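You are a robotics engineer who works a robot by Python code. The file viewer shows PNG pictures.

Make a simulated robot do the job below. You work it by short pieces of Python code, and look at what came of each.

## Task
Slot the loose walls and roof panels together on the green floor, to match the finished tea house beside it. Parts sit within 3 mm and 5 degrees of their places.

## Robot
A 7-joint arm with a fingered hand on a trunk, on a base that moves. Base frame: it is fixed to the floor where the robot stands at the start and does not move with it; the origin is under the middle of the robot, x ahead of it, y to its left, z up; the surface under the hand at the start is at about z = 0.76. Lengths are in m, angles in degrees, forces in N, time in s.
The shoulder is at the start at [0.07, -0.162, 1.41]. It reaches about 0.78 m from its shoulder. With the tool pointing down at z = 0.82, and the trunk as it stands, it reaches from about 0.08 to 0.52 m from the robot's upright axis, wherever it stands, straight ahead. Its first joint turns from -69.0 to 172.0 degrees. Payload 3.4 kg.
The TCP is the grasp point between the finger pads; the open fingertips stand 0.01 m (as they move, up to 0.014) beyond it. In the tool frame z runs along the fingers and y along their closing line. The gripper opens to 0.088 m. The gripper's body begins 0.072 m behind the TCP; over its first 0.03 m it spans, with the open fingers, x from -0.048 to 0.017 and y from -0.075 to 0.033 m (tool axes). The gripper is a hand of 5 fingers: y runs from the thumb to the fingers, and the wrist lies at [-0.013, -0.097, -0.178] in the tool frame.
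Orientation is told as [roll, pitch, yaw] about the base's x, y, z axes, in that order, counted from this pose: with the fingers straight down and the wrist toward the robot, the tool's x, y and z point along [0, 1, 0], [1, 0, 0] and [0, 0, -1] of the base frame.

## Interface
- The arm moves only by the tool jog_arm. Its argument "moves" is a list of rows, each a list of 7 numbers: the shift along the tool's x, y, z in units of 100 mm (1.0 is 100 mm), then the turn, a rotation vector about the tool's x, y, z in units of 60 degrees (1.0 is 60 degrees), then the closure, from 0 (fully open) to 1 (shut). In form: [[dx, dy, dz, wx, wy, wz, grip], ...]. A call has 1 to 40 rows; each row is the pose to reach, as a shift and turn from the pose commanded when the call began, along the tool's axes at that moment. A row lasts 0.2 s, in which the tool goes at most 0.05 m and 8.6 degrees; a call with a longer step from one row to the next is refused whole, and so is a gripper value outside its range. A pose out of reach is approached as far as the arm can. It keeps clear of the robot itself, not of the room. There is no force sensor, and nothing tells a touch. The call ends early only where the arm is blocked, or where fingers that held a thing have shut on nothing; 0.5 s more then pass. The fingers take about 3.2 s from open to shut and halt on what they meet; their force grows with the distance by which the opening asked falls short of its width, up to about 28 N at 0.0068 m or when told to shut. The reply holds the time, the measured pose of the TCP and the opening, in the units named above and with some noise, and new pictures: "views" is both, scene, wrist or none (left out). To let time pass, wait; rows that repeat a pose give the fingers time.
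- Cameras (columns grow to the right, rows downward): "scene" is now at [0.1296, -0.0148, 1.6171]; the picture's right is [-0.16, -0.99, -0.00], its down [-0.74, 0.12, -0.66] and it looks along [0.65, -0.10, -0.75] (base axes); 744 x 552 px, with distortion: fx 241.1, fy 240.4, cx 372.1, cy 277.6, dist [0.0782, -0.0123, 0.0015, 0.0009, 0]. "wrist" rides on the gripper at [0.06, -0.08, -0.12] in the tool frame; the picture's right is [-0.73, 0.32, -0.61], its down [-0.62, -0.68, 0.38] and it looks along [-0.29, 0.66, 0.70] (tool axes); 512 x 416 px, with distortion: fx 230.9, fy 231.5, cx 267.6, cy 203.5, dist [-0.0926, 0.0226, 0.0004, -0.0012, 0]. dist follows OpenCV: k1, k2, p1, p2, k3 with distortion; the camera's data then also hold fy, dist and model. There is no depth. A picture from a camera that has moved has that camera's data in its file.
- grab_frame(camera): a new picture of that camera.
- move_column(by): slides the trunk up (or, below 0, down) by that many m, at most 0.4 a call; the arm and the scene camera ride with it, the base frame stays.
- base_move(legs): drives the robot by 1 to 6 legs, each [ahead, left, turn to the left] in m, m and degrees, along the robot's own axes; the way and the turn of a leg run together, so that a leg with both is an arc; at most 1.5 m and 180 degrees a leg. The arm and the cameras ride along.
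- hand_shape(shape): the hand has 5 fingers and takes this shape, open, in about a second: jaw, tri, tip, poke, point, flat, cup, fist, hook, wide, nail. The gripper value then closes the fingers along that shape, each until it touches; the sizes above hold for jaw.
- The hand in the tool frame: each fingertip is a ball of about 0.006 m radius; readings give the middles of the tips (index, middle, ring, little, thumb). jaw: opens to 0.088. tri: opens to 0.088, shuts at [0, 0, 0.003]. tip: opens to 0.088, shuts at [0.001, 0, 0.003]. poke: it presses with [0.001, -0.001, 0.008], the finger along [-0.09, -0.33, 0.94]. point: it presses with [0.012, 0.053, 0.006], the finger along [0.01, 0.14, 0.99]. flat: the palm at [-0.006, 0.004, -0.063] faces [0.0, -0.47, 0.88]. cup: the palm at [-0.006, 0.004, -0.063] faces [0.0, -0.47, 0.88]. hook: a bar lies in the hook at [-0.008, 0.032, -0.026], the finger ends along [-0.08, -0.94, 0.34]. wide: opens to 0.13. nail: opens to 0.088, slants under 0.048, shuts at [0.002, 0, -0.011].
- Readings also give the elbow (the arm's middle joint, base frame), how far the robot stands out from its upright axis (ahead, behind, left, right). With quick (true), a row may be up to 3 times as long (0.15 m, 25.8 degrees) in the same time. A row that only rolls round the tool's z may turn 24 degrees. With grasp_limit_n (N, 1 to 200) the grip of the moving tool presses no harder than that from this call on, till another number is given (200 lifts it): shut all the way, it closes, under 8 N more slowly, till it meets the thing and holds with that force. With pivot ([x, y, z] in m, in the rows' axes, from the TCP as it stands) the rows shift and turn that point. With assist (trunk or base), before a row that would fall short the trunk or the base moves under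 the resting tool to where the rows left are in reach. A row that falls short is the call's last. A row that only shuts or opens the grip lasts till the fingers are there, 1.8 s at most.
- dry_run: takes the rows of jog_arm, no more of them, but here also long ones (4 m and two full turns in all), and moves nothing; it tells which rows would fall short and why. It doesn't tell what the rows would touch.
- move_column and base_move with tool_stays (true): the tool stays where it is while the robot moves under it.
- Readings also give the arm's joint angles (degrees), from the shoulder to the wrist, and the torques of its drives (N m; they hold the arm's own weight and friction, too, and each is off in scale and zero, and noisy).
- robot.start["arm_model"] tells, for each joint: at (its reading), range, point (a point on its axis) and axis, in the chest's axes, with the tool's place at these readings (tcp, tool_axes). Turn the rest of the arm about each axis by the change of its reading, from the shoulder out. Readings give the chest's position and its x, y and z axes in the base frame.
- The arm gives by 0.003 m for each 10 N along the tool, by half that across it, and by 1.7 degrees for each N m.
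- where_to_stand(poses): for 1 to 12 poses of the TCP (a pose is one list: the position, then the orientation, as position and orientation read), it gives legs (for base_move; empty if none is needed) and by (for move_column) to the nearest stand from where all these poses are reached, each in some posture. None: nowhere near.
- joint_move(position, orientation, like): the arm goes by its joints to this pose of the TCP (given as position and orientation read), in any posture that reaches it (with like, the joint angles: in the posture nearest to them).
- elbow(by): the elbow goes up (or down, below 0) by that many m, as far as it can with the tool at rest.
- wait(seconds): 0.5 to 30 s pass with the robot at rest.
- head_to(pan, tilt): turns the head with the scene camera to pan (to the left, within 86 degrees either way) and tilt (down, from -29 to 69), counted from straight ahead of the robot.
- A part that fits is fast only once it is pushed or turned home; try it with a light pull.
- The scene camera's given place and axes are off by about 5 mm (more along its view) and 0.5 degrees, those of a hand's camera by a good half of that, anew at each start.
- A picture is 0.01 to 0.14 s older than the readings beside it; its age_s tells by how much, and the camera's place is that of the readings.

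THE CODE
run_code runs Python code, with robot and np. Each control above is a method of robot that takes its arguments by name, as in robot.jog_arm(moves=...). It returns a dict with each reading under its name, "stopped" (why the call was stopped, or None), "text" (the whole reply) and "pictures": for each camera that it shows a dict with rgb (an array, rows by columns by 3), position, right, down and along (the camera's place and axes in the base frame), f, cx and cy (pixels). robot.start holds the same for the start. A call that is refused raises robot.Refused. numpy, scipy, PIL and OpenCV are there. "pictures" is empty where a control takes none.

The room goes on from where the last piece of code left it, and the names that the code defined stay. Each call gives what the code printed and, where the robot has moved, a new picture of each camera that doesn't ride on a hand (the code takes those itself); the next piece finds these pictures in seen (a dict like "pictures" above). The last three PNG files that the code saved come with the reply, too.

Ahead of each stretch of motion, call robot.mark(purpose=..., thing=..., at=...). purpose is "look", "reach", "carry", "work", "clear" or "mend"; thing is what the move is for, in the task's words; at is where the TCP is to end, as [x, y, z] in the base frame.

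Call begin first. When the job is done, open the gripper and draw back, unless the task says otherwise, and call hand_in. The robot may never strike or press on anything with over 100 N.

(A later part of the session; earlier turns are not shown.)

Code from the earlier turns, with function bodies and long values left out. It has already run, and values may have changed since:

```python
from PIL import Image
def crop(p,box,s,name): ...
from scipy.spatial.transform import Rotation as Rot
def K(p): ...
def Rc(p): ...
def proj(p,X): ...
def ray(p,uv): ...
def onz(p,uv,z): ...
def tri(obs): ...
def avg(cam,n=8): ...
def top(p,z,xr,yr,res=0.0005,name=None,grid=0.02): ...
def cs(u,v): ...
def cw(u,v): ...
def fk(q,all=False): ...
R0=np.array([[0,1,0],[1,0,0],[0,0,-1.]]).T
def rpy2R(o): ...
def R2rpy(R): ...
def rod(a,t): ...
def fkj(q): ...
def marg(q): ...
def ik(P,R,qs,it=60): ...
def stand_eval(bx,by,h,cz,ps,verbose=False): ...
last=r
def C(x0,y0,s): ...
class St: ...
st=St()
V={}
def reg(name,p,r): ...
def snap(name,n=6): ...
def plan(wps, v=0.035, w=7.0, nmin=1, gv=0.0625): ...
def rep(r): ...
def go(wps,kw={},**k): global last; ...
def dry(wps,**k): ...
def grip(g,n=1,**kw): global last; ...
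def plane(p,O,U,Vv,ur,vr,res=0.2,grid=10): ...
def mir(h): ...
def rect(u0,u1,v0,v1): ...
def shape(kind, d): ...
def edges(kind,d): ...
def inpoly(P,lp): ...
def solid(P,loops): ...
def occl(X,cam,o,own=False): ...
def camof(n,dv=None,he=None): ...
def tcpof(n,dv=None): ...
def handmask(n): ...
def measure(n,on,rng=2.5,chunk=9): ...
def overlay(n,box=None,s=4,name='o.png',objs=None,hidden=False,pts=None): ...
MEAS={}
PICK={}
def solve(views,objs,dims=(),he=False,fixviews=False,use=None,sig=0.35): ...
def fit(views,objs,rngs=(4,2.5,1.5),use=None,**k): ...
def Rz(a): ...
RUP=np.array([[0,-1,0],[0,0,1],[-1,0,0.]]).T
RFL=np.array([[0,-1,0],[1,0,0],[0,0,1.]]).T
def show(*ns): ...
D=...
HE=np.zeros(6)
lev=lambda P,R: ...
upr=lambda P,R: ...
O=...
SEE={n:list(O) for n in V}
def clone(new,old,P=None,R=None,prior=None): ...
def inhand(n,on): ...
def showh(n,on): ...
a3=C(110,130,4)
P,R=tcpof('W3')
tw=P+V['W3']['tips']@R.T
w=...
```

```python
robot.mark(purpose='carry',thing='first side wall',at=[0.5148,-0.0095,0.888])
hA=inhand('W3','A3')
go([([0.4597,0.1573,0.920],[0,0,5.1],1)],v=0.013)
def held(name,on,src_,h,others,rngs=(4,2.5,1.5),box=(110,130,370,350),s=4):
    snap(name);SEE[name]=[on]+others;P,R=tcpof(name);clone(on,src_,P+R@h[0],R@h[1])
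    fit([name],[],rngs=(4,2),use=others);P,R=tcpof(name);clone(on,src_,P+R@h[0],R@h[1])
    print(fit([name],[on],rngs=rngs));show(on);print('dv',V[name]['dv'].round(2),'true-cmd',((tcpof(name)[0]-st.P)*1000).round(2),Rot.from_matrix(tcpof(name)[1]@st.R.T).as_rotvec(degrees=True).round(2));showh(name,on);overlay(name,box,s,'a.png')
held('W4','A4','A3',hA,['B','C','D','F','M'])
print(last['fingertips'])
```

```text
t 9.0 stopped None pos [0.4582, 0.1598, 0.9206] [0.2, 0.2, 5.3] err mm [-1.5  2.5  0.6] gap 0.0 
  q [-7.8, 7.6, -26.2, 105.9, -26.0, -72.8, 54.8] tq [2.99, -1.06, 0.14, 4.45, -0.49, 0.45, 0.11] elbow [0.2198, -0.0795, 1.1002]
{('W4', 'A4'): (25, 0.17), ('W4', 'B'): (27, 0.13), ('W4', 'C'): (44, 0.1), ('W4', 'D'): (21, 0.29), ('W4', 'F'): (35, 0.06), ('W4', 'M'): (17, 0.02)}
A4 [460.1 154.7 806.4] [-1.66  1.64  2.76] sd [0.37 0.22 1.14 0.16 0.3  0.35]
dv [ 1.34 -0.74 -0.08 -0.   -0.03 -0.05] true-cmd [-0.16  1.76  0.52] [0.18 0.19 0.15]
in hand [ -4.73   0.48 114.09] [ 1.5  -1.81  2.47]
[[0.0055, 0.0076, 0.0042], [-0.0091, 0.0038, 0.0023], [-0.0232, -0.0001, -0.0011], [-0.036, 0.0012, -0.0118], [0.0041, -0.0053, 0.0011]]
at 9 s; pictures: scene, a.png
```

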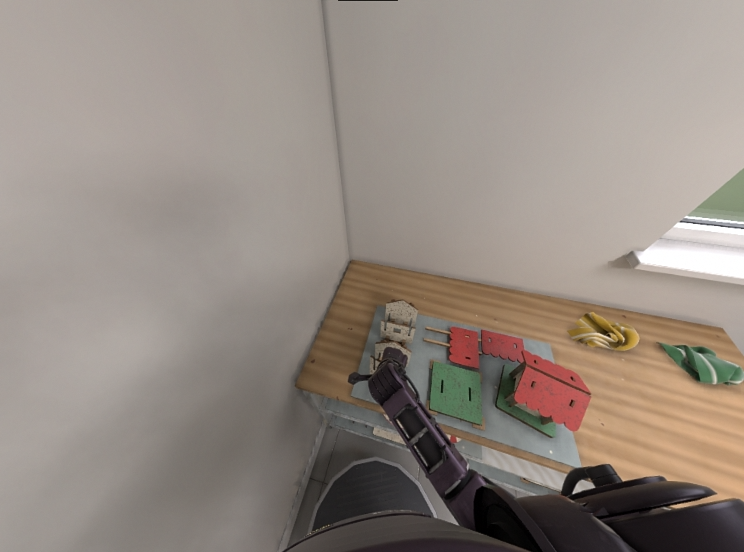

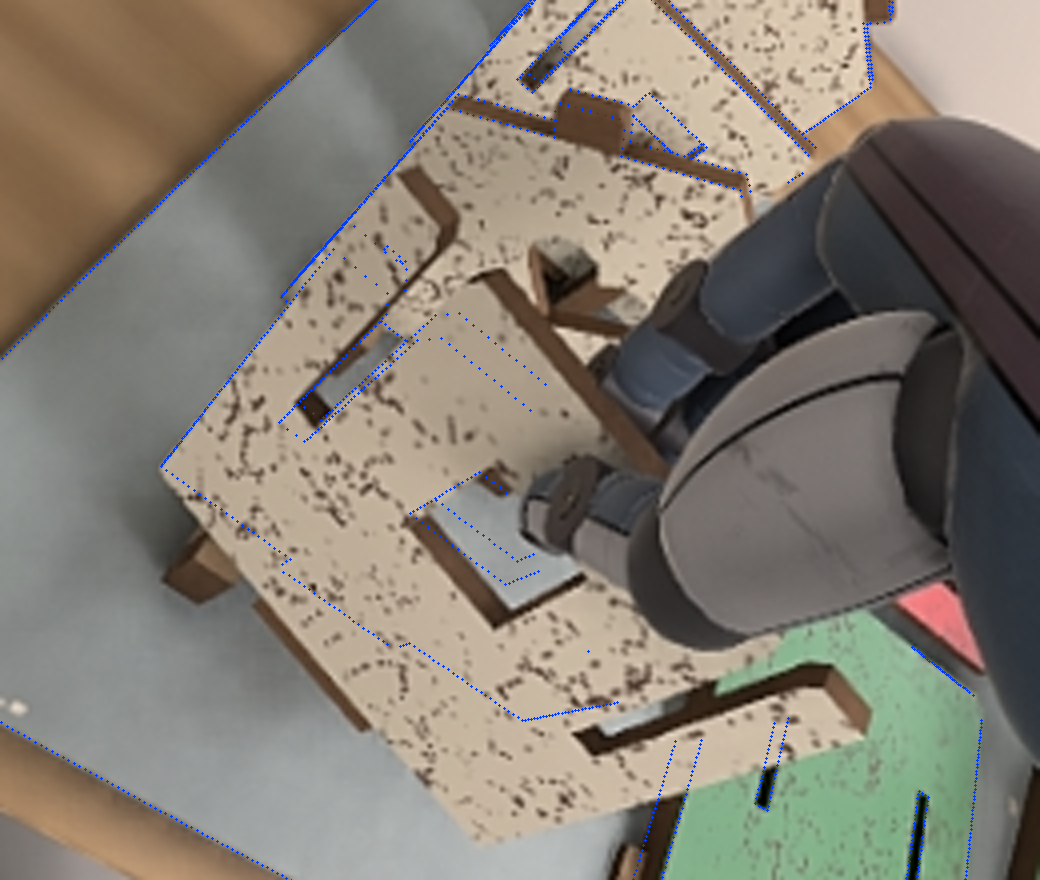

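```python
def pickfit(n,on,pk,rngs=(2.5,2,1.5),**k):
    PICK[n,on]=pk;MEAS[n,on]=[];solve([n],[on]);solve([n],[on]);PICK.clear()
    print(fit([n],[on],rngs=rngs,**k));show(on);showh(n,on)
pickfit('W4','A4',[((-57.6,114,3),a3(399,173)),((-57.6,0,3),a3(161,467)),((57.6,114,3),a3(866,738)),((57.6,0,3),a3(481,845)),((-12.9,59.5,3),a3(408,520)),((12.9,59.5,3),a3(497,630)),((-44.9,57,3),a3(294,405))])
P,R=tcpof('W4');tw=P+V['W4']['tips']@R.T
print('tips in wall frame',((tw-O['A4']['P'])@O['A4']['R']*1000).round(1))
overlay('W4',(140,160,340,350),6,'a.png',pts=tw)
def face(n,on,ur,vr,res=0.15,w=3): o=O[on];return plane(camof(n),o['P']+o['R'][:,2]*w/1000,o['R'][:,0],o['R'][:,1],ur,vr,res,5)
Image.fromarray(face('W4','A4',(-65,65),(-25,30),0.12)).save('b.png')
```

```text
{('W4', 'A4'): (72, 0.07), ('W4', 'B'): (27, 0.13), ('W4', 'C'): (44, 0.1), ('W4', 'D'): (21, 0.29), ('W4', 'F'): (32, 0.06), ('W4', 'M'): (17, 0.02)}
A4 [439.7 155.3 819.5] [ -4.67   9.04 -13.57] sd [0.18 0.17 0.26 0.11 0.12 0.12]
in hand [ -2.29 -19.81 101.03] [ 9.52 -3.29 18.42]
tips in wall frame [[ -7.9 100.3  -8.3]
 [  7.3 101.1  -9.1]
 [ 22.2 103.3  -9.4]
 [ 34.8 113.7 -13.1]
 [ -2.3 101.1   3.8]]
at 9 s; pictures: a.png, b.png
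```

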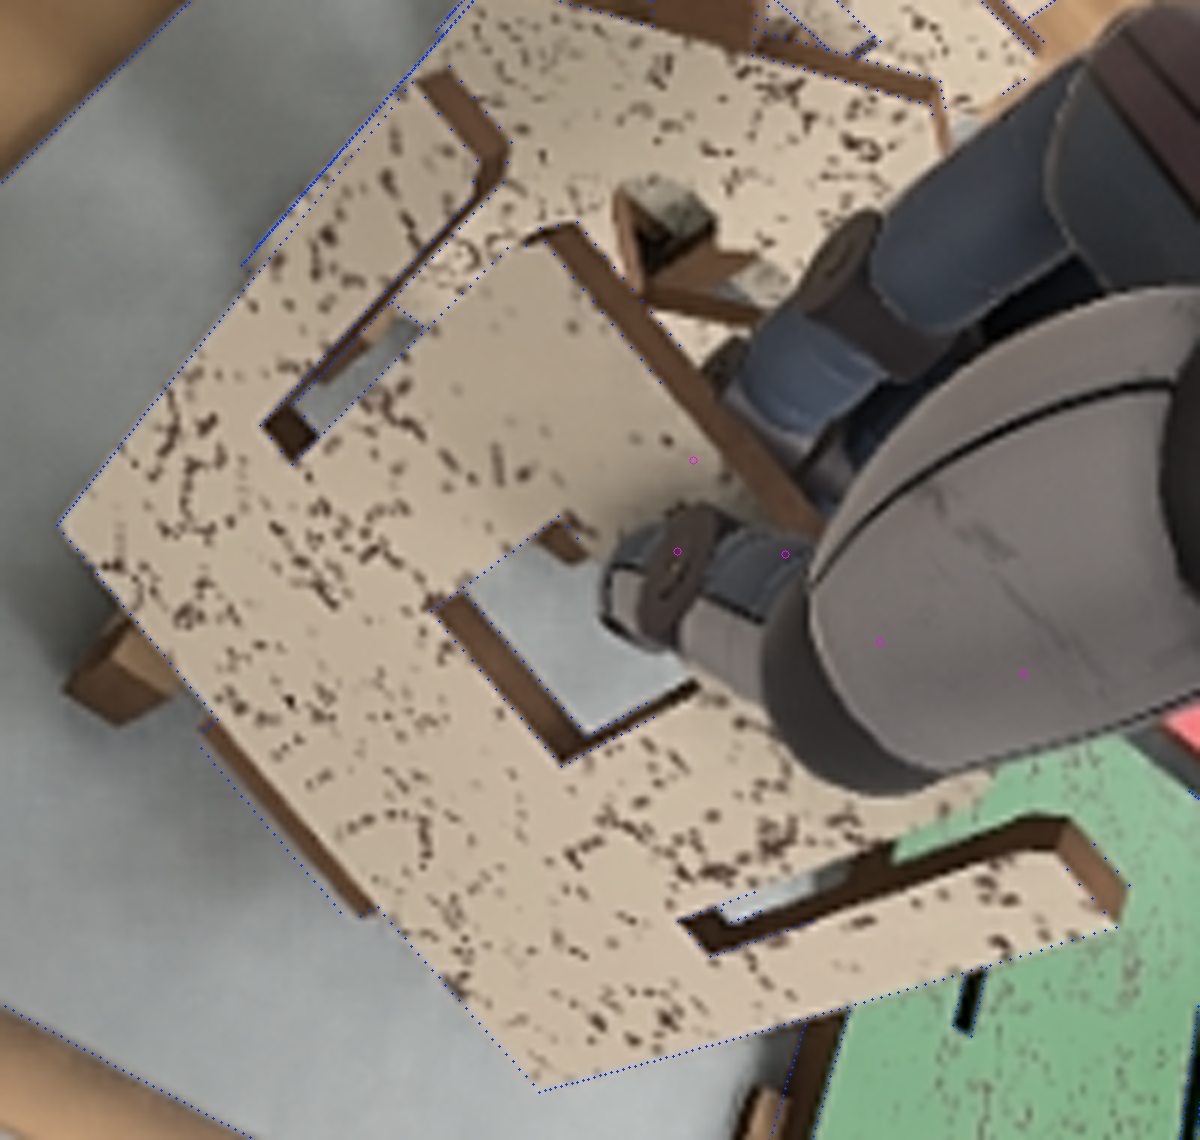

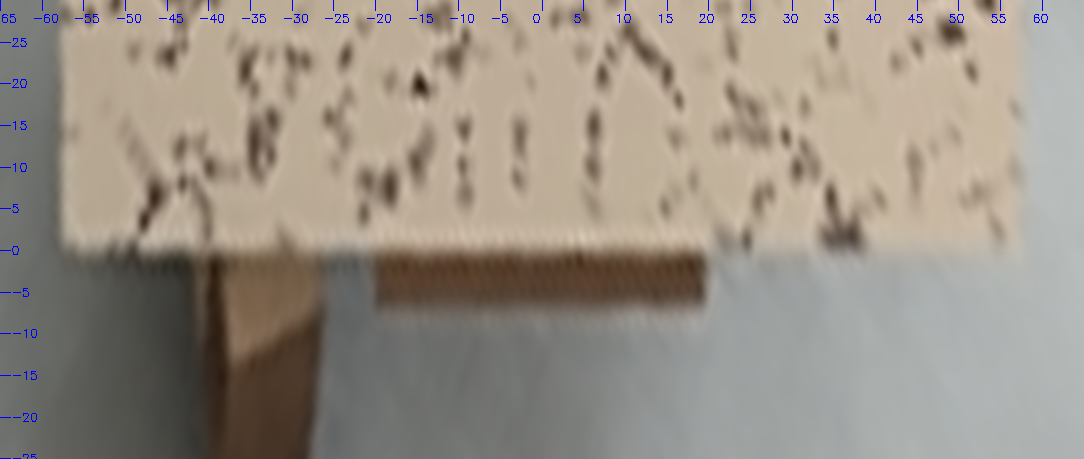

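```python
D['tw']=19.8;D['td']=8.5
def slotpose(sgn,up=0.0):
    F=O['F'];return F['P']+F['R']@np.array([sgn*D['cf'],0,D['Ft']/2])/1000+np.array([0,0,up]),F['R']@RFL.T@Rz(90)@RUP
def toolfor(PR,h):
    R=PR[1]@h[1].T;return PR[0]-R@h[0],R
hA=inhand('W4','A4');P,R=toolfor(slotpose(-1,0.022),hA);print(P,R2rpy(R))
def mixR(Ra,Rb,t): return Ra@Rot.from_rotvec(t*Rot.from_matrix(Ra.T@Rb).as_rotvec()).as_matrix()
w=[([0.478,0.08,0.935],mixR(st.R,R,0.45),1),(P,R,1)]
dry(w)
```

```text
[ 0.5147 -0.0078  0.9093] [  1.7327  -9.887  113.5497]
16 every row is in reach
fingertips at the last pose, as now bent (base frame): [[0.506, -0.001, 0.906], [0.521, 0.002, 0.906], [0.535, 0.003, 0.909], [0.547, 0.008, 0.918], [0.514, -0.012, 0.906]]
at 9 s; pictures: scene
```

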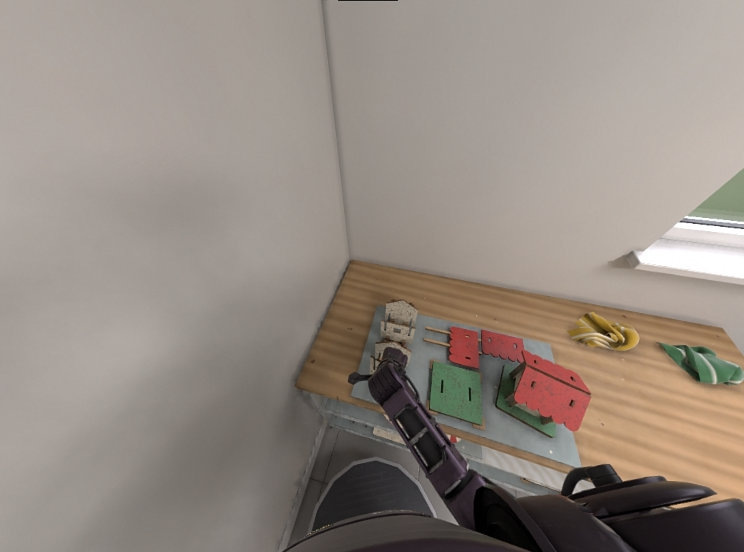

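```python
go(w)
held('W5','A5','A4',hA,['B','C','D','F','M'],box=(0,0,400,416),s=3)
print(last['fingertips'])
```

```text
t 13.1 stopped None pos [0.5163, -0.0055, 0.909] [1.9, -10.3, 113.6] err mm [ 1.6  2.3 -0.3] gap 0.0 
  q [15.5, 53.8, -46.4, 68.7, 117.9, -60.1, -107.8] tq [6.07, 7.74, 3.45, 1.82, 0.47, -0.17, 0.11] elbow [0.3982, -0.2158, 1.2238]
{('W5', 'A5'): (70, 0.06), ('W5', 'D'): (15, 0.29), ('W5', 'F'): (54, 0.14), ('W5', 'M'): (1, 0.16)}
A5 [511.3  -5.5 807.1] [ 2.32 -1.21 99.9 ] sd [0.14 0.16 0.28 0.13 0.14 0.11]
dv [-1.93  1.21  1.05  0.08  0.49 -0.53] true-cmd [-0.3   3.46  0.79] [ 0.4   0.8  -0.45]
in hand [ -0.78 -18.82 101.29] [ 8.79 -1.34 13.41]
[[0.0051, 0.0055, 0.0041], [-0.0108, 0.0033, 0.003], [-0.0228, 0.0027, -0.0005], [-0.036, 0.0012, -0.0118], [0.0002, -0.007, 0.0018]]
at 13 s; pictures: scene, a.png
```

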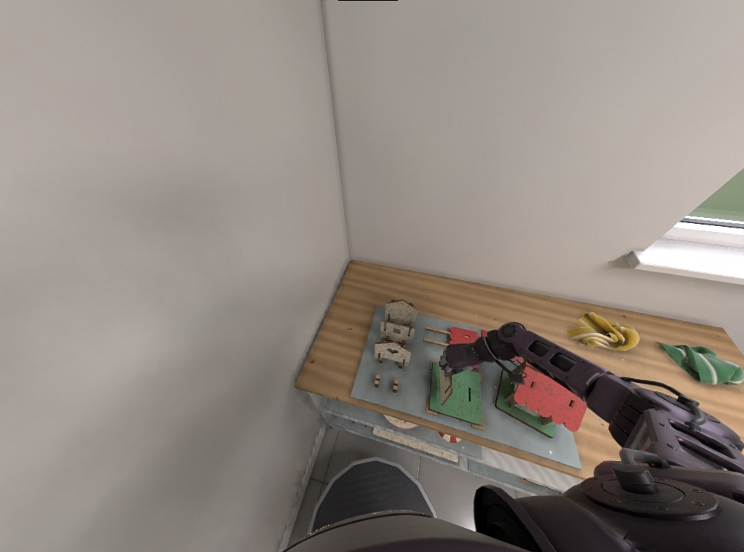

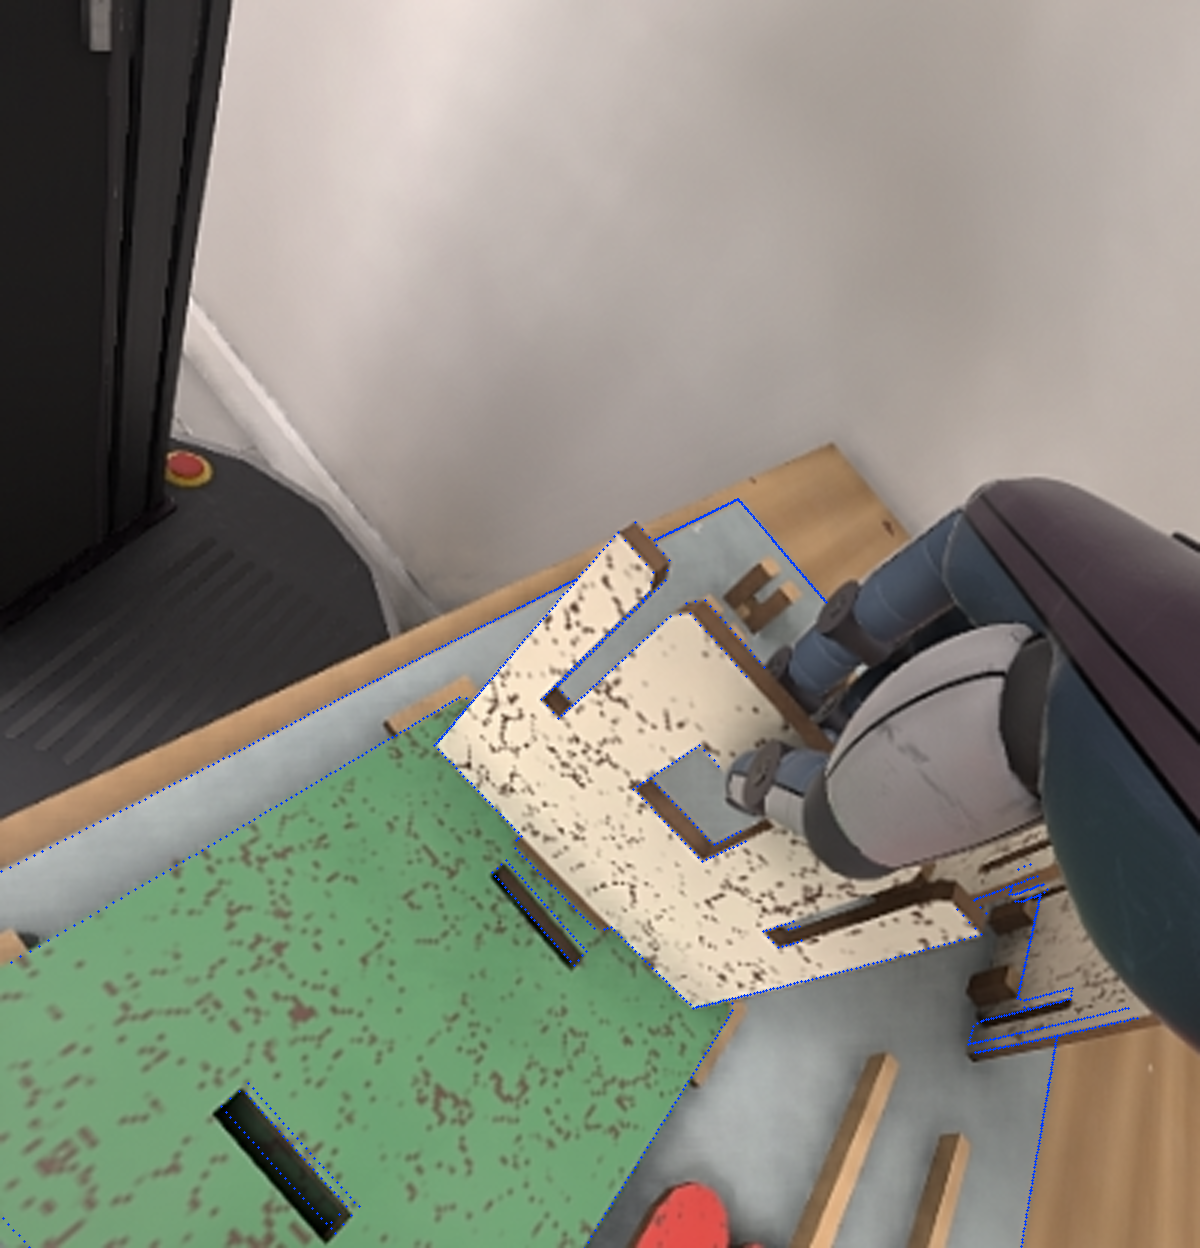

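```python
a5=C(0,0,3)
SEE['W5']=['A5','B','C','D','F','M','R1']
for k in SEE['W5']:
    if k!='A5': MEAS['W5',k]=[]
PICK['W5','F']=[((-38.6,-20,7),a5(491,875)),((-38.6,20,7),a5(573,969)),((44.8,-20,7),a5(214,1110)),((38.6,-20,7),a5(242,1089)),((44.8,20,7),a5(328,1242)),((38.6,20,7),a5(352,1213))]
PICK['W5','D']=[((57.6,0,-3),a5(974,1062))]
VW=['W0','W1','W2','W3','W4','W5'];OB=['A','B','C','D','F','R1','R2','M','A3','A4','A5']
solve(VW,OB,he=True);PICK.clear()
nE=len(edges('floor',D));O['F']['skip']=set(range(8,16))|set(range(20,24))|set(range(28,32))
DIMS=[k for k in D if k not in('tw','td','Ft')]
s=fit(VW,OB,rngs=(2.5,1.5,1.5),he=True,dims=DIMS);print({k:v for k,v in s.items() if k[0] in('W5','h')})
show(*OB);print(HE,*[V[n]['dv'].round(2) for n in VW],sep='\n');print({k:round(float(v),1) for k,v in D.items()})
overlay('W5',(0,150,400,416),3,'a.png');showh('W5','A5')
def perr(on,PR,lab=''):
    o=O[on];print(lab,on,'off target mm (u,v,w)',(PR[1].T@(o['P']-PR[0])*1000).round(2),'deg',Rot.from_matrix(PR[1].T@o['R']).as_rotvec(degrees=True).round(2))
perr('A5',slotpose(-1))
```

```text
{('W5', 'A5'): (67, 0.05), ('W5', 'C'): (2, 0.15), ('W5', 'D'): (24, 0.12), ('W5', 'F'): (61, 0.04), ('W5', 'M'): (1, 0.01), ('W5', 'R1'): (8, 0.07), 'he_sd': array([0.8 , 0.84, 2.67, 0.1 , 0.08, 0.2 ])}
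A [461.6 158.  776.3] [0.01 0.12 5.27] sd [0.64 0.58 2.72 0.08 0.12 0.21]
B [541.1 165.6 767.8] [0.03 0.15 5.27] sd [0.62 0.51 2.78 0.07 0.14 0.23]
C [620.7 173.1 776. ] [-0.02  0.24  5.24] sd [0.73 0.6  2.73 0.08 0.22 0.25]
D [700.  180.4 767.5] [-0.05  0.33  5.32] sd [0.9  0.79 2.81 0.08 0.25 0.31]
F [521.4 -51.9 774.8] [0.02 0.   5.41] sd [0.8  0.67 2.7  0.05 0.05 0.21]
R1 [ 685.  -108.7  782.2] [  0.    -0.01 -84.16] sd [1.13 1.02 2.75 0.05 0.05 0.3 ]
R2 [ 784.3 -186.8  769.9] [0.   0.   5.02] sd [1.94 1.8  3.03 0.05 0.05 0.46]
M [599.9 -44.3 766.1] [ 0.   -0.    5.35] sd [1.35 1.36 3.07 0.05 0.05 0.21]
A3 [462.2 158.1 775.7] [ 0.1  -1.69  5.35] sd [0.69 0.59 2.8  0.12 0.2  0.27]
A4 [441.7 155.9 817.4] [ -4.65   9.14 -13.5 ] sd [0.68 0.62 2.71 0.13 0.19 0.24]
A5 [513.1  -3.9 804.5] [  1.88  -1.   100.47] sd [0.68 0.63 2.73 0.19 0.15 0.24]
[ 0.0745  3.9699  0.4219 -0.2216 -0.1309 -0.0767]
[-0.58 -0.71  0.03 -0.07  0.04  0.16]
[-0.26 -0.04 -0.01  0.06 -0.04  0.06]
[-0.63  0.55 -0.09  0.01 -0.03 -0.09]
[ 0.29 -0.48  0.44 -0.08  0.04  0.07]
[ 0.69 -0.08 -0.27  0.03  0.01 -0.03]
[-0.05  0.1  -0.07 -0.    0.02 -0.03]
{'Ls': 58.0, 'Hs': 114.8, 'cs': 41.9, 'hs': 3.2, 'sb': 57.2, 'ww': 12.9, 'w0': 59.9, 'w1': 89.8, 't': 6.0, 'tw': 19.8, 'td': 8.5, 'Wg': 58.0, 'cg': 42.1, 'He': 114.2, 'Hp': 154.7, 'gm': 35.7, 'gb': 8.0, 'gh': 10.2, 'ar': 25.0, 'gt': 57.0, 'Fa': 75.1, 'Fb': 75.1, 'cf': 42.0, 'fs': 3.2, 'fl': 20.2, 'Ft': 14.0, 'Lr': 69.8, 'Wr': 96.9, 'cr': 42.1, 'rs': 3.2, 'rm': 35.2, 'rb': 8.3, 'tr': 5.6, 'Ma': 319.0, 'Mb': 178.7}
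in hand [ -1.17 -16.09 103.26] [ 8.83 -1.33 13.35]
 A5 off target mm (u,v,w) [-3.76 22.66 -6.6 ] deg [ 0.9   5.08 -1.92]
at 13 s; pictures: a.png
```

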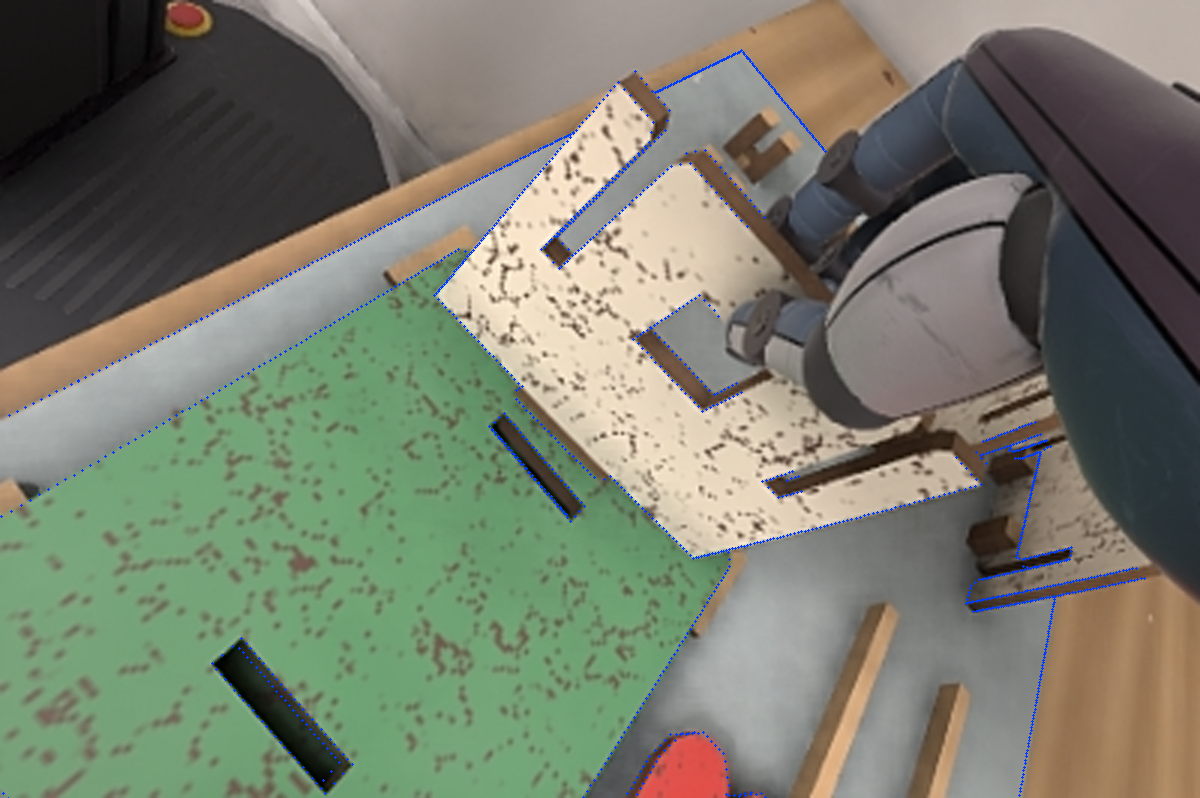

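```python
def corr(n,on,PR):
    h=inhand(n,on);P,R=toolfor(PR,h);P0,R0_=tcpof(n)
    return V[n]['cmdP']+(P-P0),R@R0_.T@V[n]['cmdR']
P,R=corr('W5','A5',slotpose(-1,0.0125))
go([(P,R,1)],nmin=4)
held('W6','A6','A5',inhand('W5','A5'),['B','C','D','F','M','R1'],box=(40,160,360,416),s=4)
perr('A6',slotpose(-1));print(last['fingertips'])
```

```text
t 14.2 stopped None pos [0.5168, -0.0104, 0.8985] [0.2, -8.7, 108.6] err mm [ 1.5  2.4 -0.7] gap 0.0 
  q [11.9, 54.7, -45.1, 71.0, 118.0, -53.4, -106.3] tq [5.36, 8.6, 3.76, 1.99, 0.55, -0.13, 0.08] elbow [0.3923, -0.226, 1.2248]
{('W6', 'A6'): (65, 0.04), ('W6', 'D'): (19, 0.12), ('W6', 'F'): (55, 0.06), ('W6', 'M'): (1, 0.05), ('W6', 'R1'): (18, 0.08)}
A6 [516.3  -9.7 794.4] [ 0.03 -0.03 95.81] sd [0.14 0.13 0.26 0.13 0.13 0.11]
dv [-0.97  0.4   0.41  0.04  0.04  0.18] true-cmd [ 0.52  2.77 -0.26] [0.2  0.18 0.06]
in hand [ -0.94 -15.81 103.33] [ 8.66 -1.19 12.97]
 A6 off target mm (u,v,w) [-1.11 12.56 -0.49] deg [ 0.01  0.4  -0.03]
[[0.0051, 0.0055, 0.0041], [-0.0096, 0.0042, 0.0033], [-0.0228, 0.0027, -0.0005], [-0.036, 0.0012, -0.0118], [0.0002, -0.007, 0.0018]]
at 14 s; pictures: scene, a.png
```

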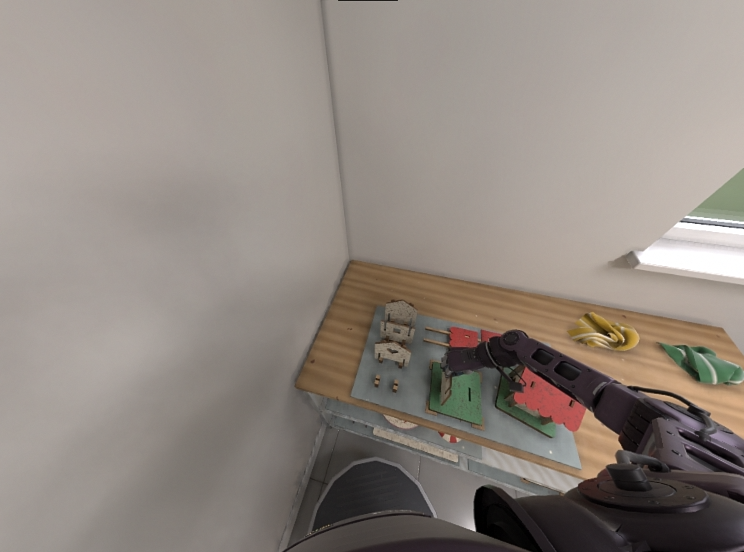

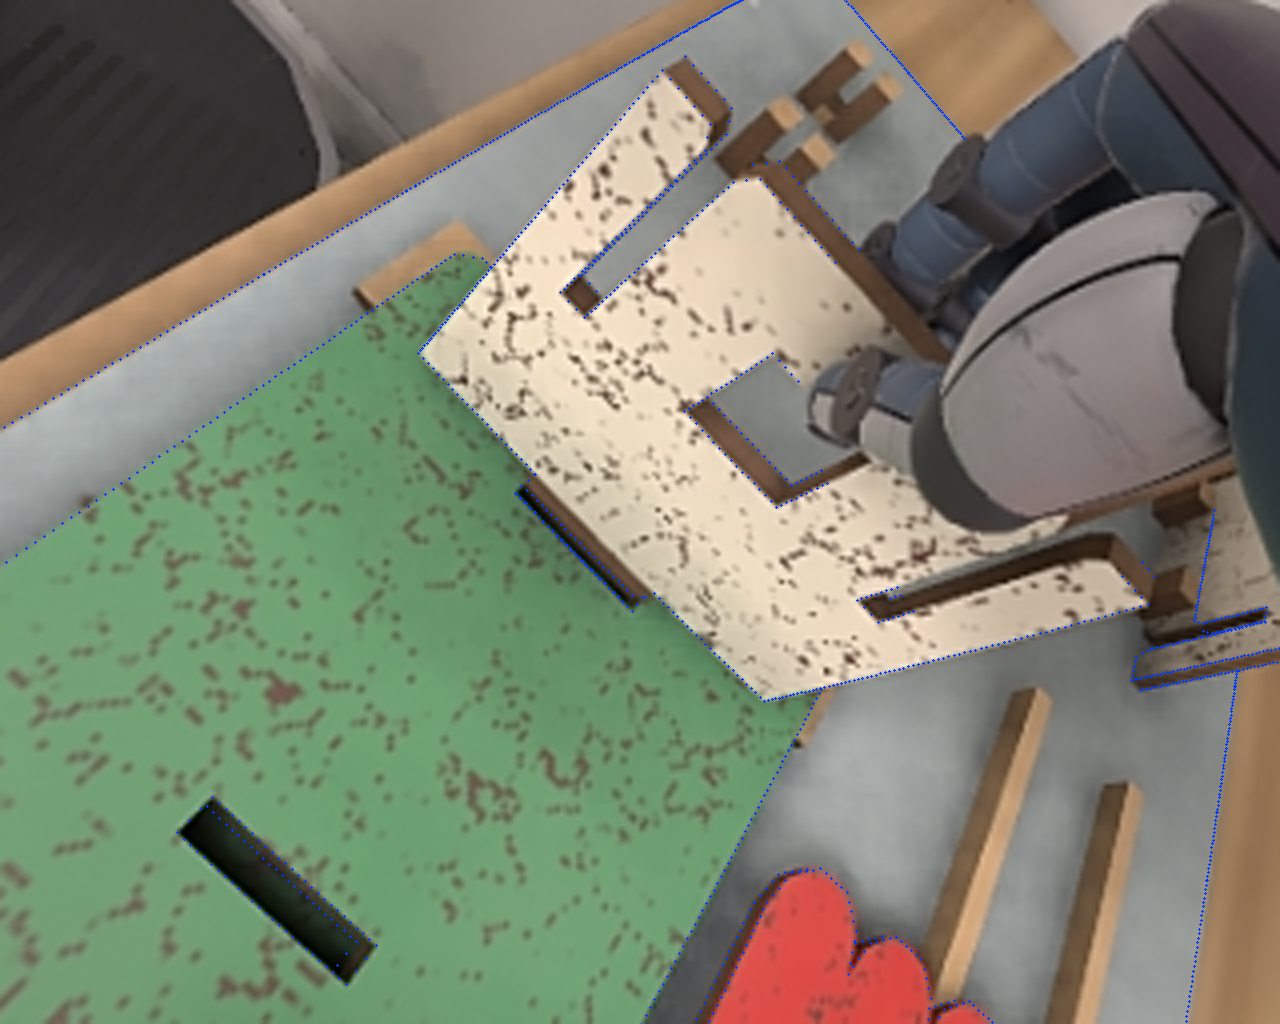

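```python
Pa,Ra=corr('W6','A6',slotpose(-1,0.0105));Pb,Rb=corr('W6','A6',slotpose(-1,0.003))
robot.mark(purpose='work',thing='first side wall',at=(Pb-[0,0,0.004]).tolist())
go([(Pa,Ra,1,0.002),(Pb,Rb,1,0.003)])
held('W7','A7','A6',inhand('W6','A6'),['B','C','D','F','M','R1'],box=(40,160,360,416),s=4)
perr('A7',slotpose(-1));print(last['fingertips'])
```

```text
t 15.4 stopped None pos [0.517, -0.0109, 0.8882] [0.3, -8.9, 108.1] err mm [ 0.6  2.2 -1.4] gap 0.0 
  q [12.1, 52.8, -44.7, 67.8, 118.1, -53.9, -108.1] tq [5.42, 8.33, 3.33, 1.97, 0.43, -0.12, 0.1] elbow [0.3887, -0.2175, 1.2174]
{('W7', 'A7'): (67, 0.05), ('W7', 'D'): (14, 0.12), ('W7', 'F'): (56, 0.09), ('W7', 'M'): (1, 0.04), ('W7', 'R1'): (18, 0.09)}
A7 [517.5 -10.1 784.2] [ 0.01 -0.04 95.36] sd [0.13 0.13 0.26 0.14 0.13 0.11]
dv [-0.04  0.51  0.62 -0.01 -0.12  0.19] true-cmd [ 0.55  2.75 -0.78] [ 0.32  0.21 -0.01]
in hand [ -0.94 -15.97 103.35] [ 8.75 -1.18 12.94]
 A7 off target mm (u,v,w) [ 0.03  2.43 -0.03] deg [ 0.02 -0.05 -0.01]
[[0.0051, 0.0055, 0.0041], [-0.0102, 0.0031, 0.0032], [-0.0228, 0.0027, -0.0005], [-0.036, 0.0012, -0.0118], [0.0002, -0.007, 0.0018]]
at 15 s; pictures: scene, a.png
```

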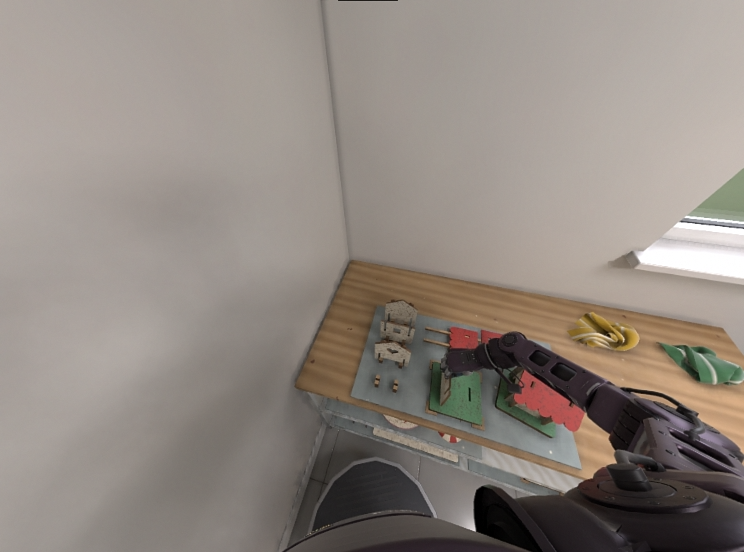

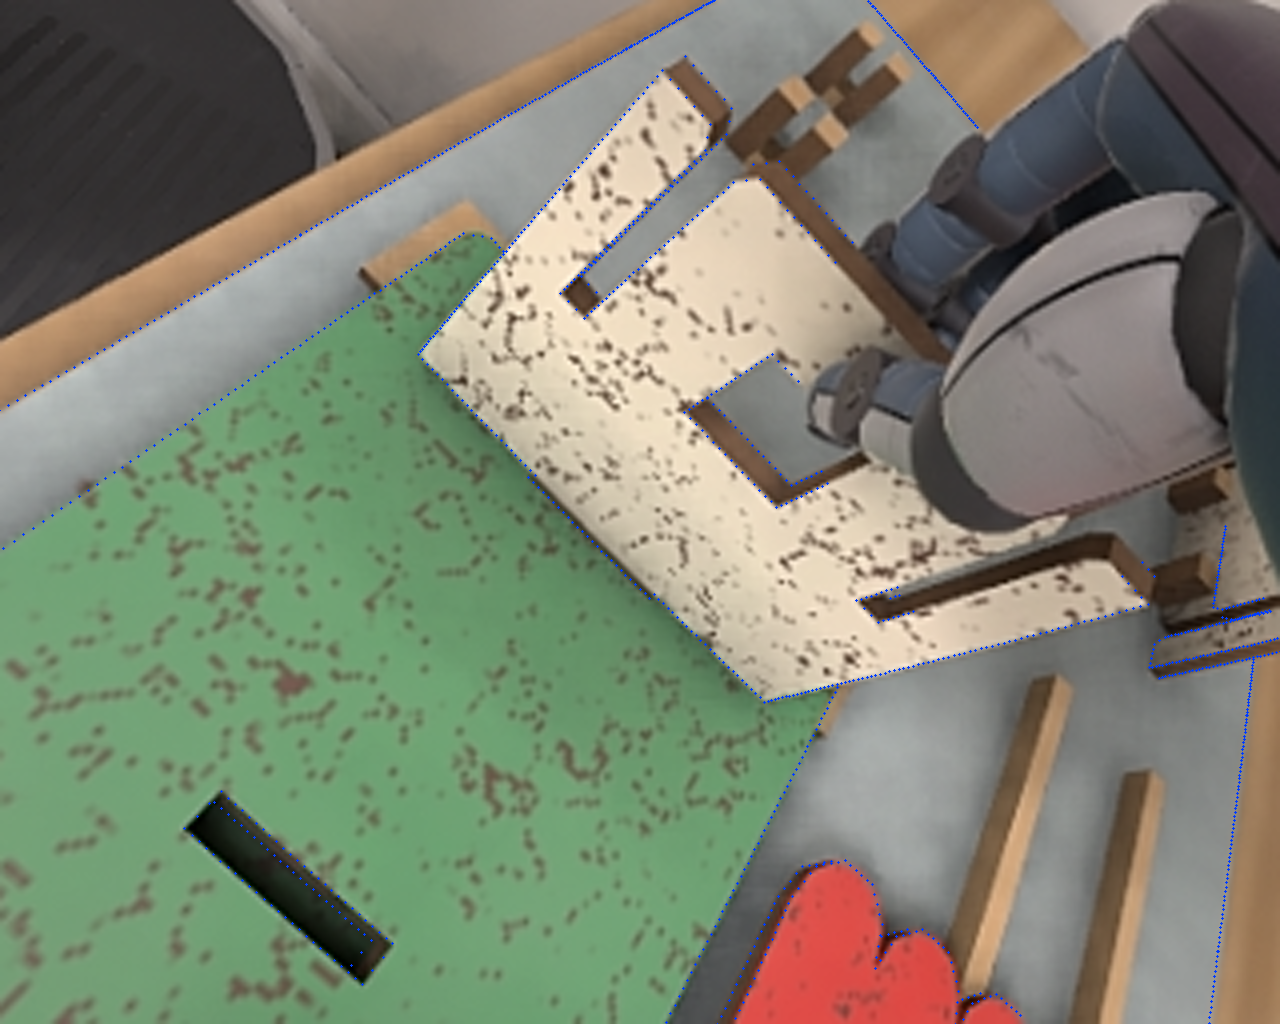

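```python
go([(st.P-[0,0,0.0055],st.R,1)],v=0.002)
held('W8','A8','A7',inhand('W7','A7'),['B','C','D','F','M','R1'],box=(40,160,360,416),s=3)
perr('A8',slotpose(-1));print(last['fingertips'])
```

```text
t 16.3 stopped None pos [0.5164, -0.0113, 0.887] [0.2, -8.9, 108.1] err mm [-0.   1.8  2.9] gap 0.0 
  q [12.3, 52.2, -44.6, 66.5, 118.1, -54.4, -108.8] tq [4.32, 6.96, 2.23, 0.06, -0.31, 0.41, -0.12] elbow [0.3903, -0.2182, 1.2129]
{('W8', 'A8'): (87, 0.1), ('W8', 'D'): (14, 0.13), ('W8', 'F'): (53, 0.05), ('W8', 'M'): (1, 0.08), ('W8', 'R1'): (17, 0.07)}
A8 [517.8 -10.4 782.5] [ 0.06 -0.31 96.28] sd [0.13 0.13 0.26 0.14 0.13 0.11]
dv [ 0.48  0.64 -0.43  0.   -0.13  0.15] true-cmd [0.47 2.48 2.46] [ 0.36  0.11 -0.07]
in hand [ -1.09 -16.06 102.81] [ 8.51 -0.98 11.97]
 A8 off target mm (u,v,w) [0.3  0.69 0.3 ] deg [ 0.3   0.88 -0.06]
[[0.0039, 0.0064, 0.004], [-0.0102, 0.0031, 0.0032], [-0.0228, 0.0027, -0.0005], [-0.0361, 0.001, -0.0112], [0.0002, -0.007, 0.0018]]
at 16 s; pictures: scene, a.png
```

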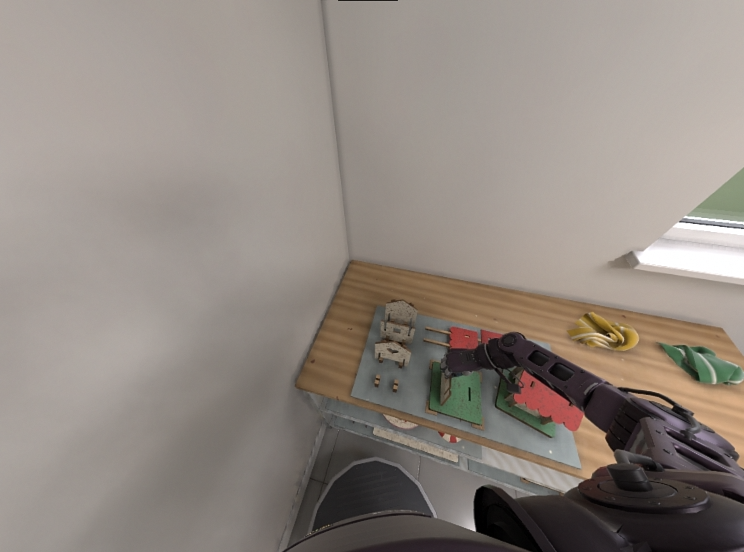

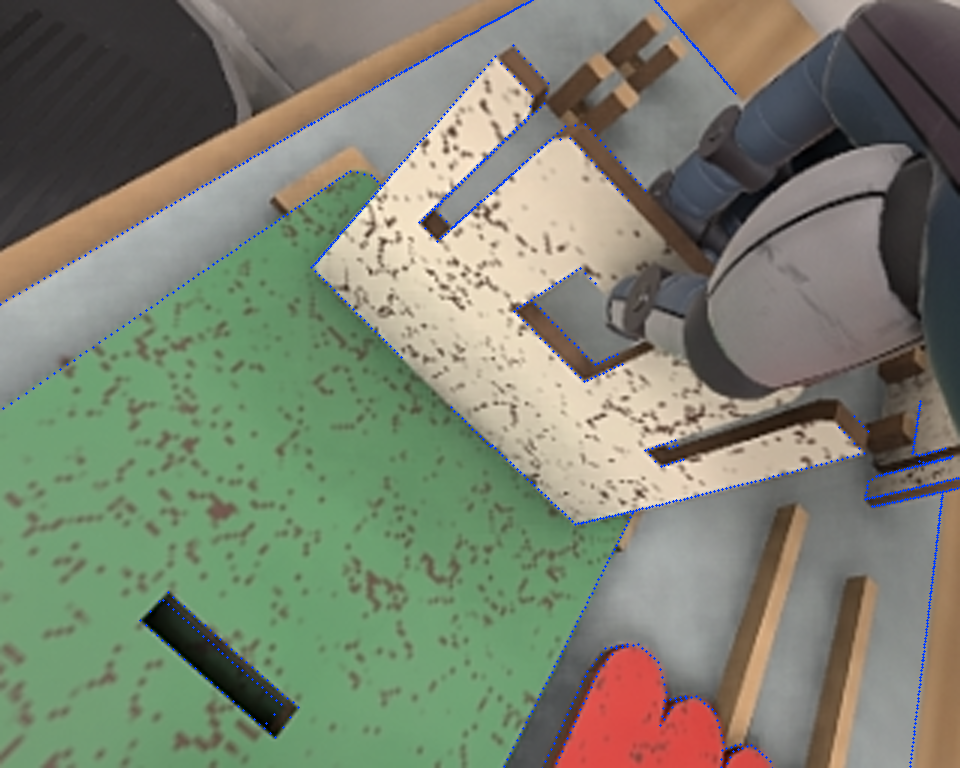

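```python
go([(st.P-[0,0,0.002],st.R,1)],v=0.002)
held('W9','A9','A8',inhand('W8','A8'),['B','C','D','F','M','R1'],box=(40,160,360,416),s=3)
perr('A9',slotpose(-1));print(last['fingertips'])
go([(st.P+[0,0,0.0062],st.R,1)],v=0.0025)
held('W10','A10','A9',inhand('W9','A9'),['B','C','D','F','M','R1'],box=(40,160,360,416),s=3)
perr('A10',slotpose(-1));print(last['fingertips'])
```

```text
t 16.7 stopped None pos [0.5163, -0.0113, 0.8868] [0.0, -8.9, 108.2] err mm [-0.1  1.8  4.7] gap 0.0 
  q [12.3, 52.2, -44.6, 66.5, 118.1, -54.3, -108.9] tq [2.7, 6.57, 1.72, -0.18, -0.46, 0.56, -0.1] elbow [0.3903, -0.2182, 1.2129]
{('W9', 'A9'): (87, 0.08), ('W9', 'D'): (14, 0.12), ('W9', 'F'): (53, 0.06), ('W9', 'M'): (1, 0.08), ('W9', 'R1'): (17, 0.06)}
A9 [517.8 -10.4 782.4] [-0.04 -0.35 96.29] sd [0.13 0.13 0.26 0.14 0.13 0.11]
dv [ 0.4   0.55 -0.37 -0.   -0.07  0.09] true-cmd [0.29 2.39 4.33] [ 0.42 -0.02 -0.05]
in hand [ -1.03 -16.04 102.78] [ 8.5  -0.94 11.98]
 A9 off target mm (u,v,w) [0.3  0.6  0.29] deg [0.34 0.88 0.04]
[[0.0039, 0.0064, 0.004], [-0.0102, 0.0031, 0.0032], [-0.0228, 0.0027, -0.0005], [-0.0361, 0.001, -0.0112], [0.0002, -0.007, 0.0018]]
t 18.0 stopped None pos [0.5149, -0.0124, 0.8872] [0.3, -8.8, 108.2] err mm [-1.5  0.7 -1.1] gap 0.0 
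  q [11.9, 52.7, -44.5, 67.6, 117.9, -54.0, -108.2] tq [6.28, 7.63, 3.42, 1.62, 0.48, -0.32, 0.07] elbow [0.3894, -0.2204, 1.2168]
{('W10', 'A10'): (82, 0.08), ('W10', 'D'): (12, 0.13), ('W10', 'F'): (54, 0.06), ('W10', 'M'): (1, 0.06), ('W10', 'R1'): (17, 0.09)}
A10 [517.7 -10.4 782.8] [-0.24 -0.64 96.3 ] sd [0.13 0.13 0.27 0.14 0.13 0.11]
dv [ 1.21  1.08  0.35  0.04 -0.21  0.01] true-cmd [-0.3   1.82 -0.75] [ 0.28  0.08 -0.1 ]
in hand [ -1.9  -15.63 103.55] [ 8.12 -1.3  11.9 ]
 A10 off target mm (u,v,w) [0.18 1.01 0.35] deg [0.63 0.89 0.24]
[[0.0039, 0.0064, 0.004], [-0.0102, 0.0031, 0.0032], [-0.0228, 0.0027, -0.0005], [-0.0348, 0.0009, -0.011], [-0.0017, -0.0086, 0.0019]]
at 18 s; pictures: scene, a.png
```

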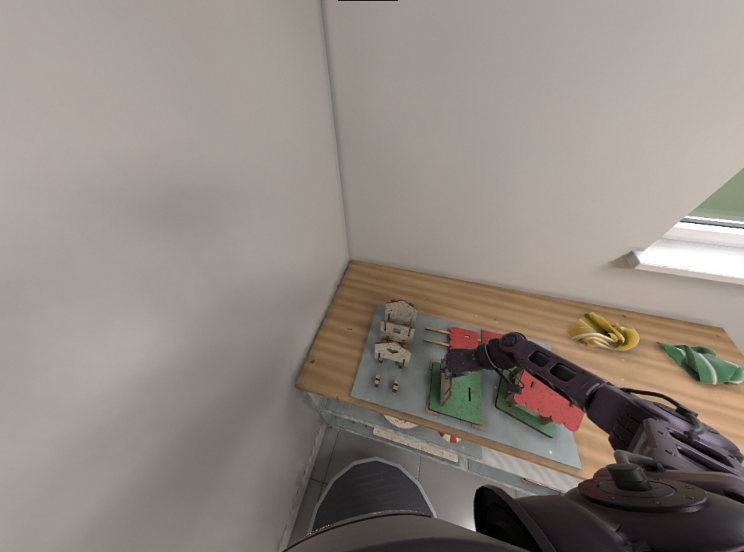

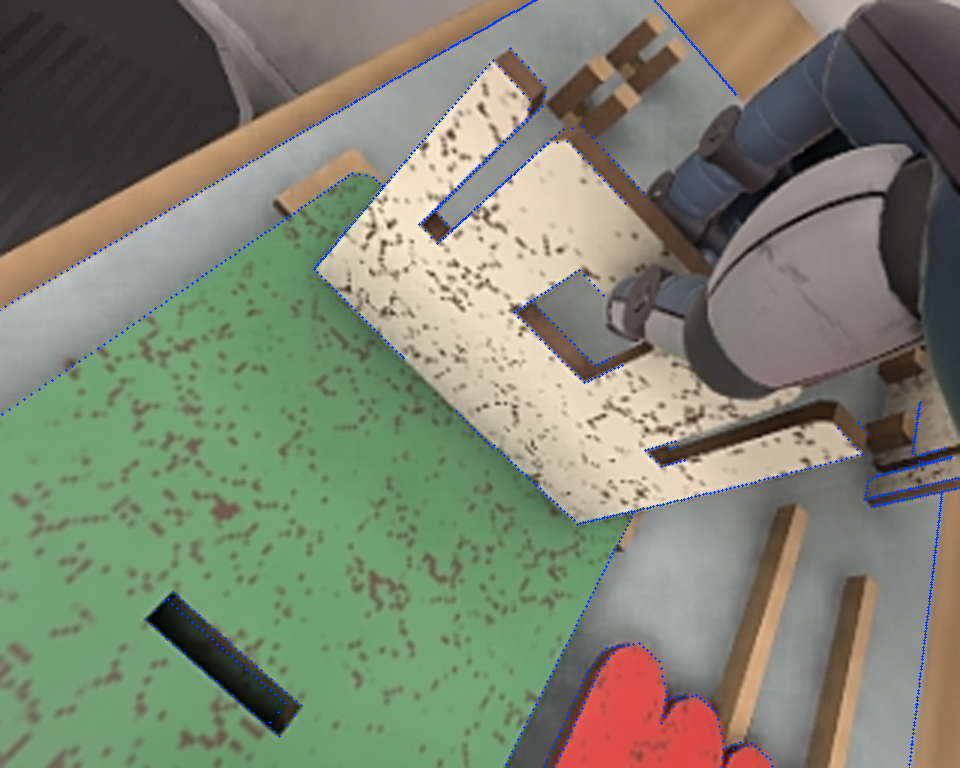

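```python
robot.mark(purpose='clear',thing='first side wall',at=(st.P+[0,0,0.045]).tolist())
r=robot.hand_shape(shape='tri');last=r;st.g=0;rep(r);print(r['fingertips'])
snap('W11');SEE['W11']=['AF','B','C','D','F','M','R1'];clone('AF','A10');print(fit(['W11'],['AF']));perr('AF',slotpose(-1));overlay('W11',(40,160,360,416),3,'a.png')
OFF=np.array([0.0,0.0022,0.0])   # true - commanded
gC=O['C']['P']+O['C']['R'][:,1]*0.1045;print(gC)
w=[(st.P+[0,0,0.045],st.R,0.1,0.02),([0.56,0.07,0.965],[0,-3,55],0.3),([0.6207,0.171,0.955],[0,0,10],0.55),(gC-OFF+[0,0,0.04],[0,0,5.2],0.6,0.02)]
dry(w)
```

```text
t 18.9 stopped None pos [0.5153, -0.012, 0.8874] [0.2, -8.8, 108.3] err mm [-1.1  1.1 -0.9] gap 0.0812 
  q [12.0, 52.6, -44.5, 67.5, 117.9, -54.1, -108.2] tq [5.43, 7.52, 3.27, 1.4, 0.41, -0.24, 0.0] elbow [0.3894, -0.2204, 1.2168]
[[0.0068, 0.0456, 0.0039], [-0.0077, 0.0444, 0.005], [-0.0213, -0.0077, -0.0429], [-0.0301, -0.0089, -0.0496], [-0.0009, -0.046, 0.0017]]
{('W11', 'AF'): (74, 0.1), ('W11', 'B'): (6, 0.33), ('W11', 'D'): (12, 0.09), ('W11', 'F'): (51, 0.23), ('W11', 'M'): (1, 0.08), ('W11', 'R1'): (18, 0.12)}
 AF off target mm (u,v,w) [0.81 0.44 0.46] deg [ 0.37 -0.68 -0.02]
[0.6211 0.1732 0.8805]
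24 every row is in reach
fingertips at the last pose, as now bent (base frame): [[0.668, 0.184, 0.917], [0.671, 0.17, 0.917], [0.617, 0.151, 0.966], [0.616, 0.142, 0.972], [0.571, 0.168, 0.919]]
at 21 s; pictures: scene, a.png
```

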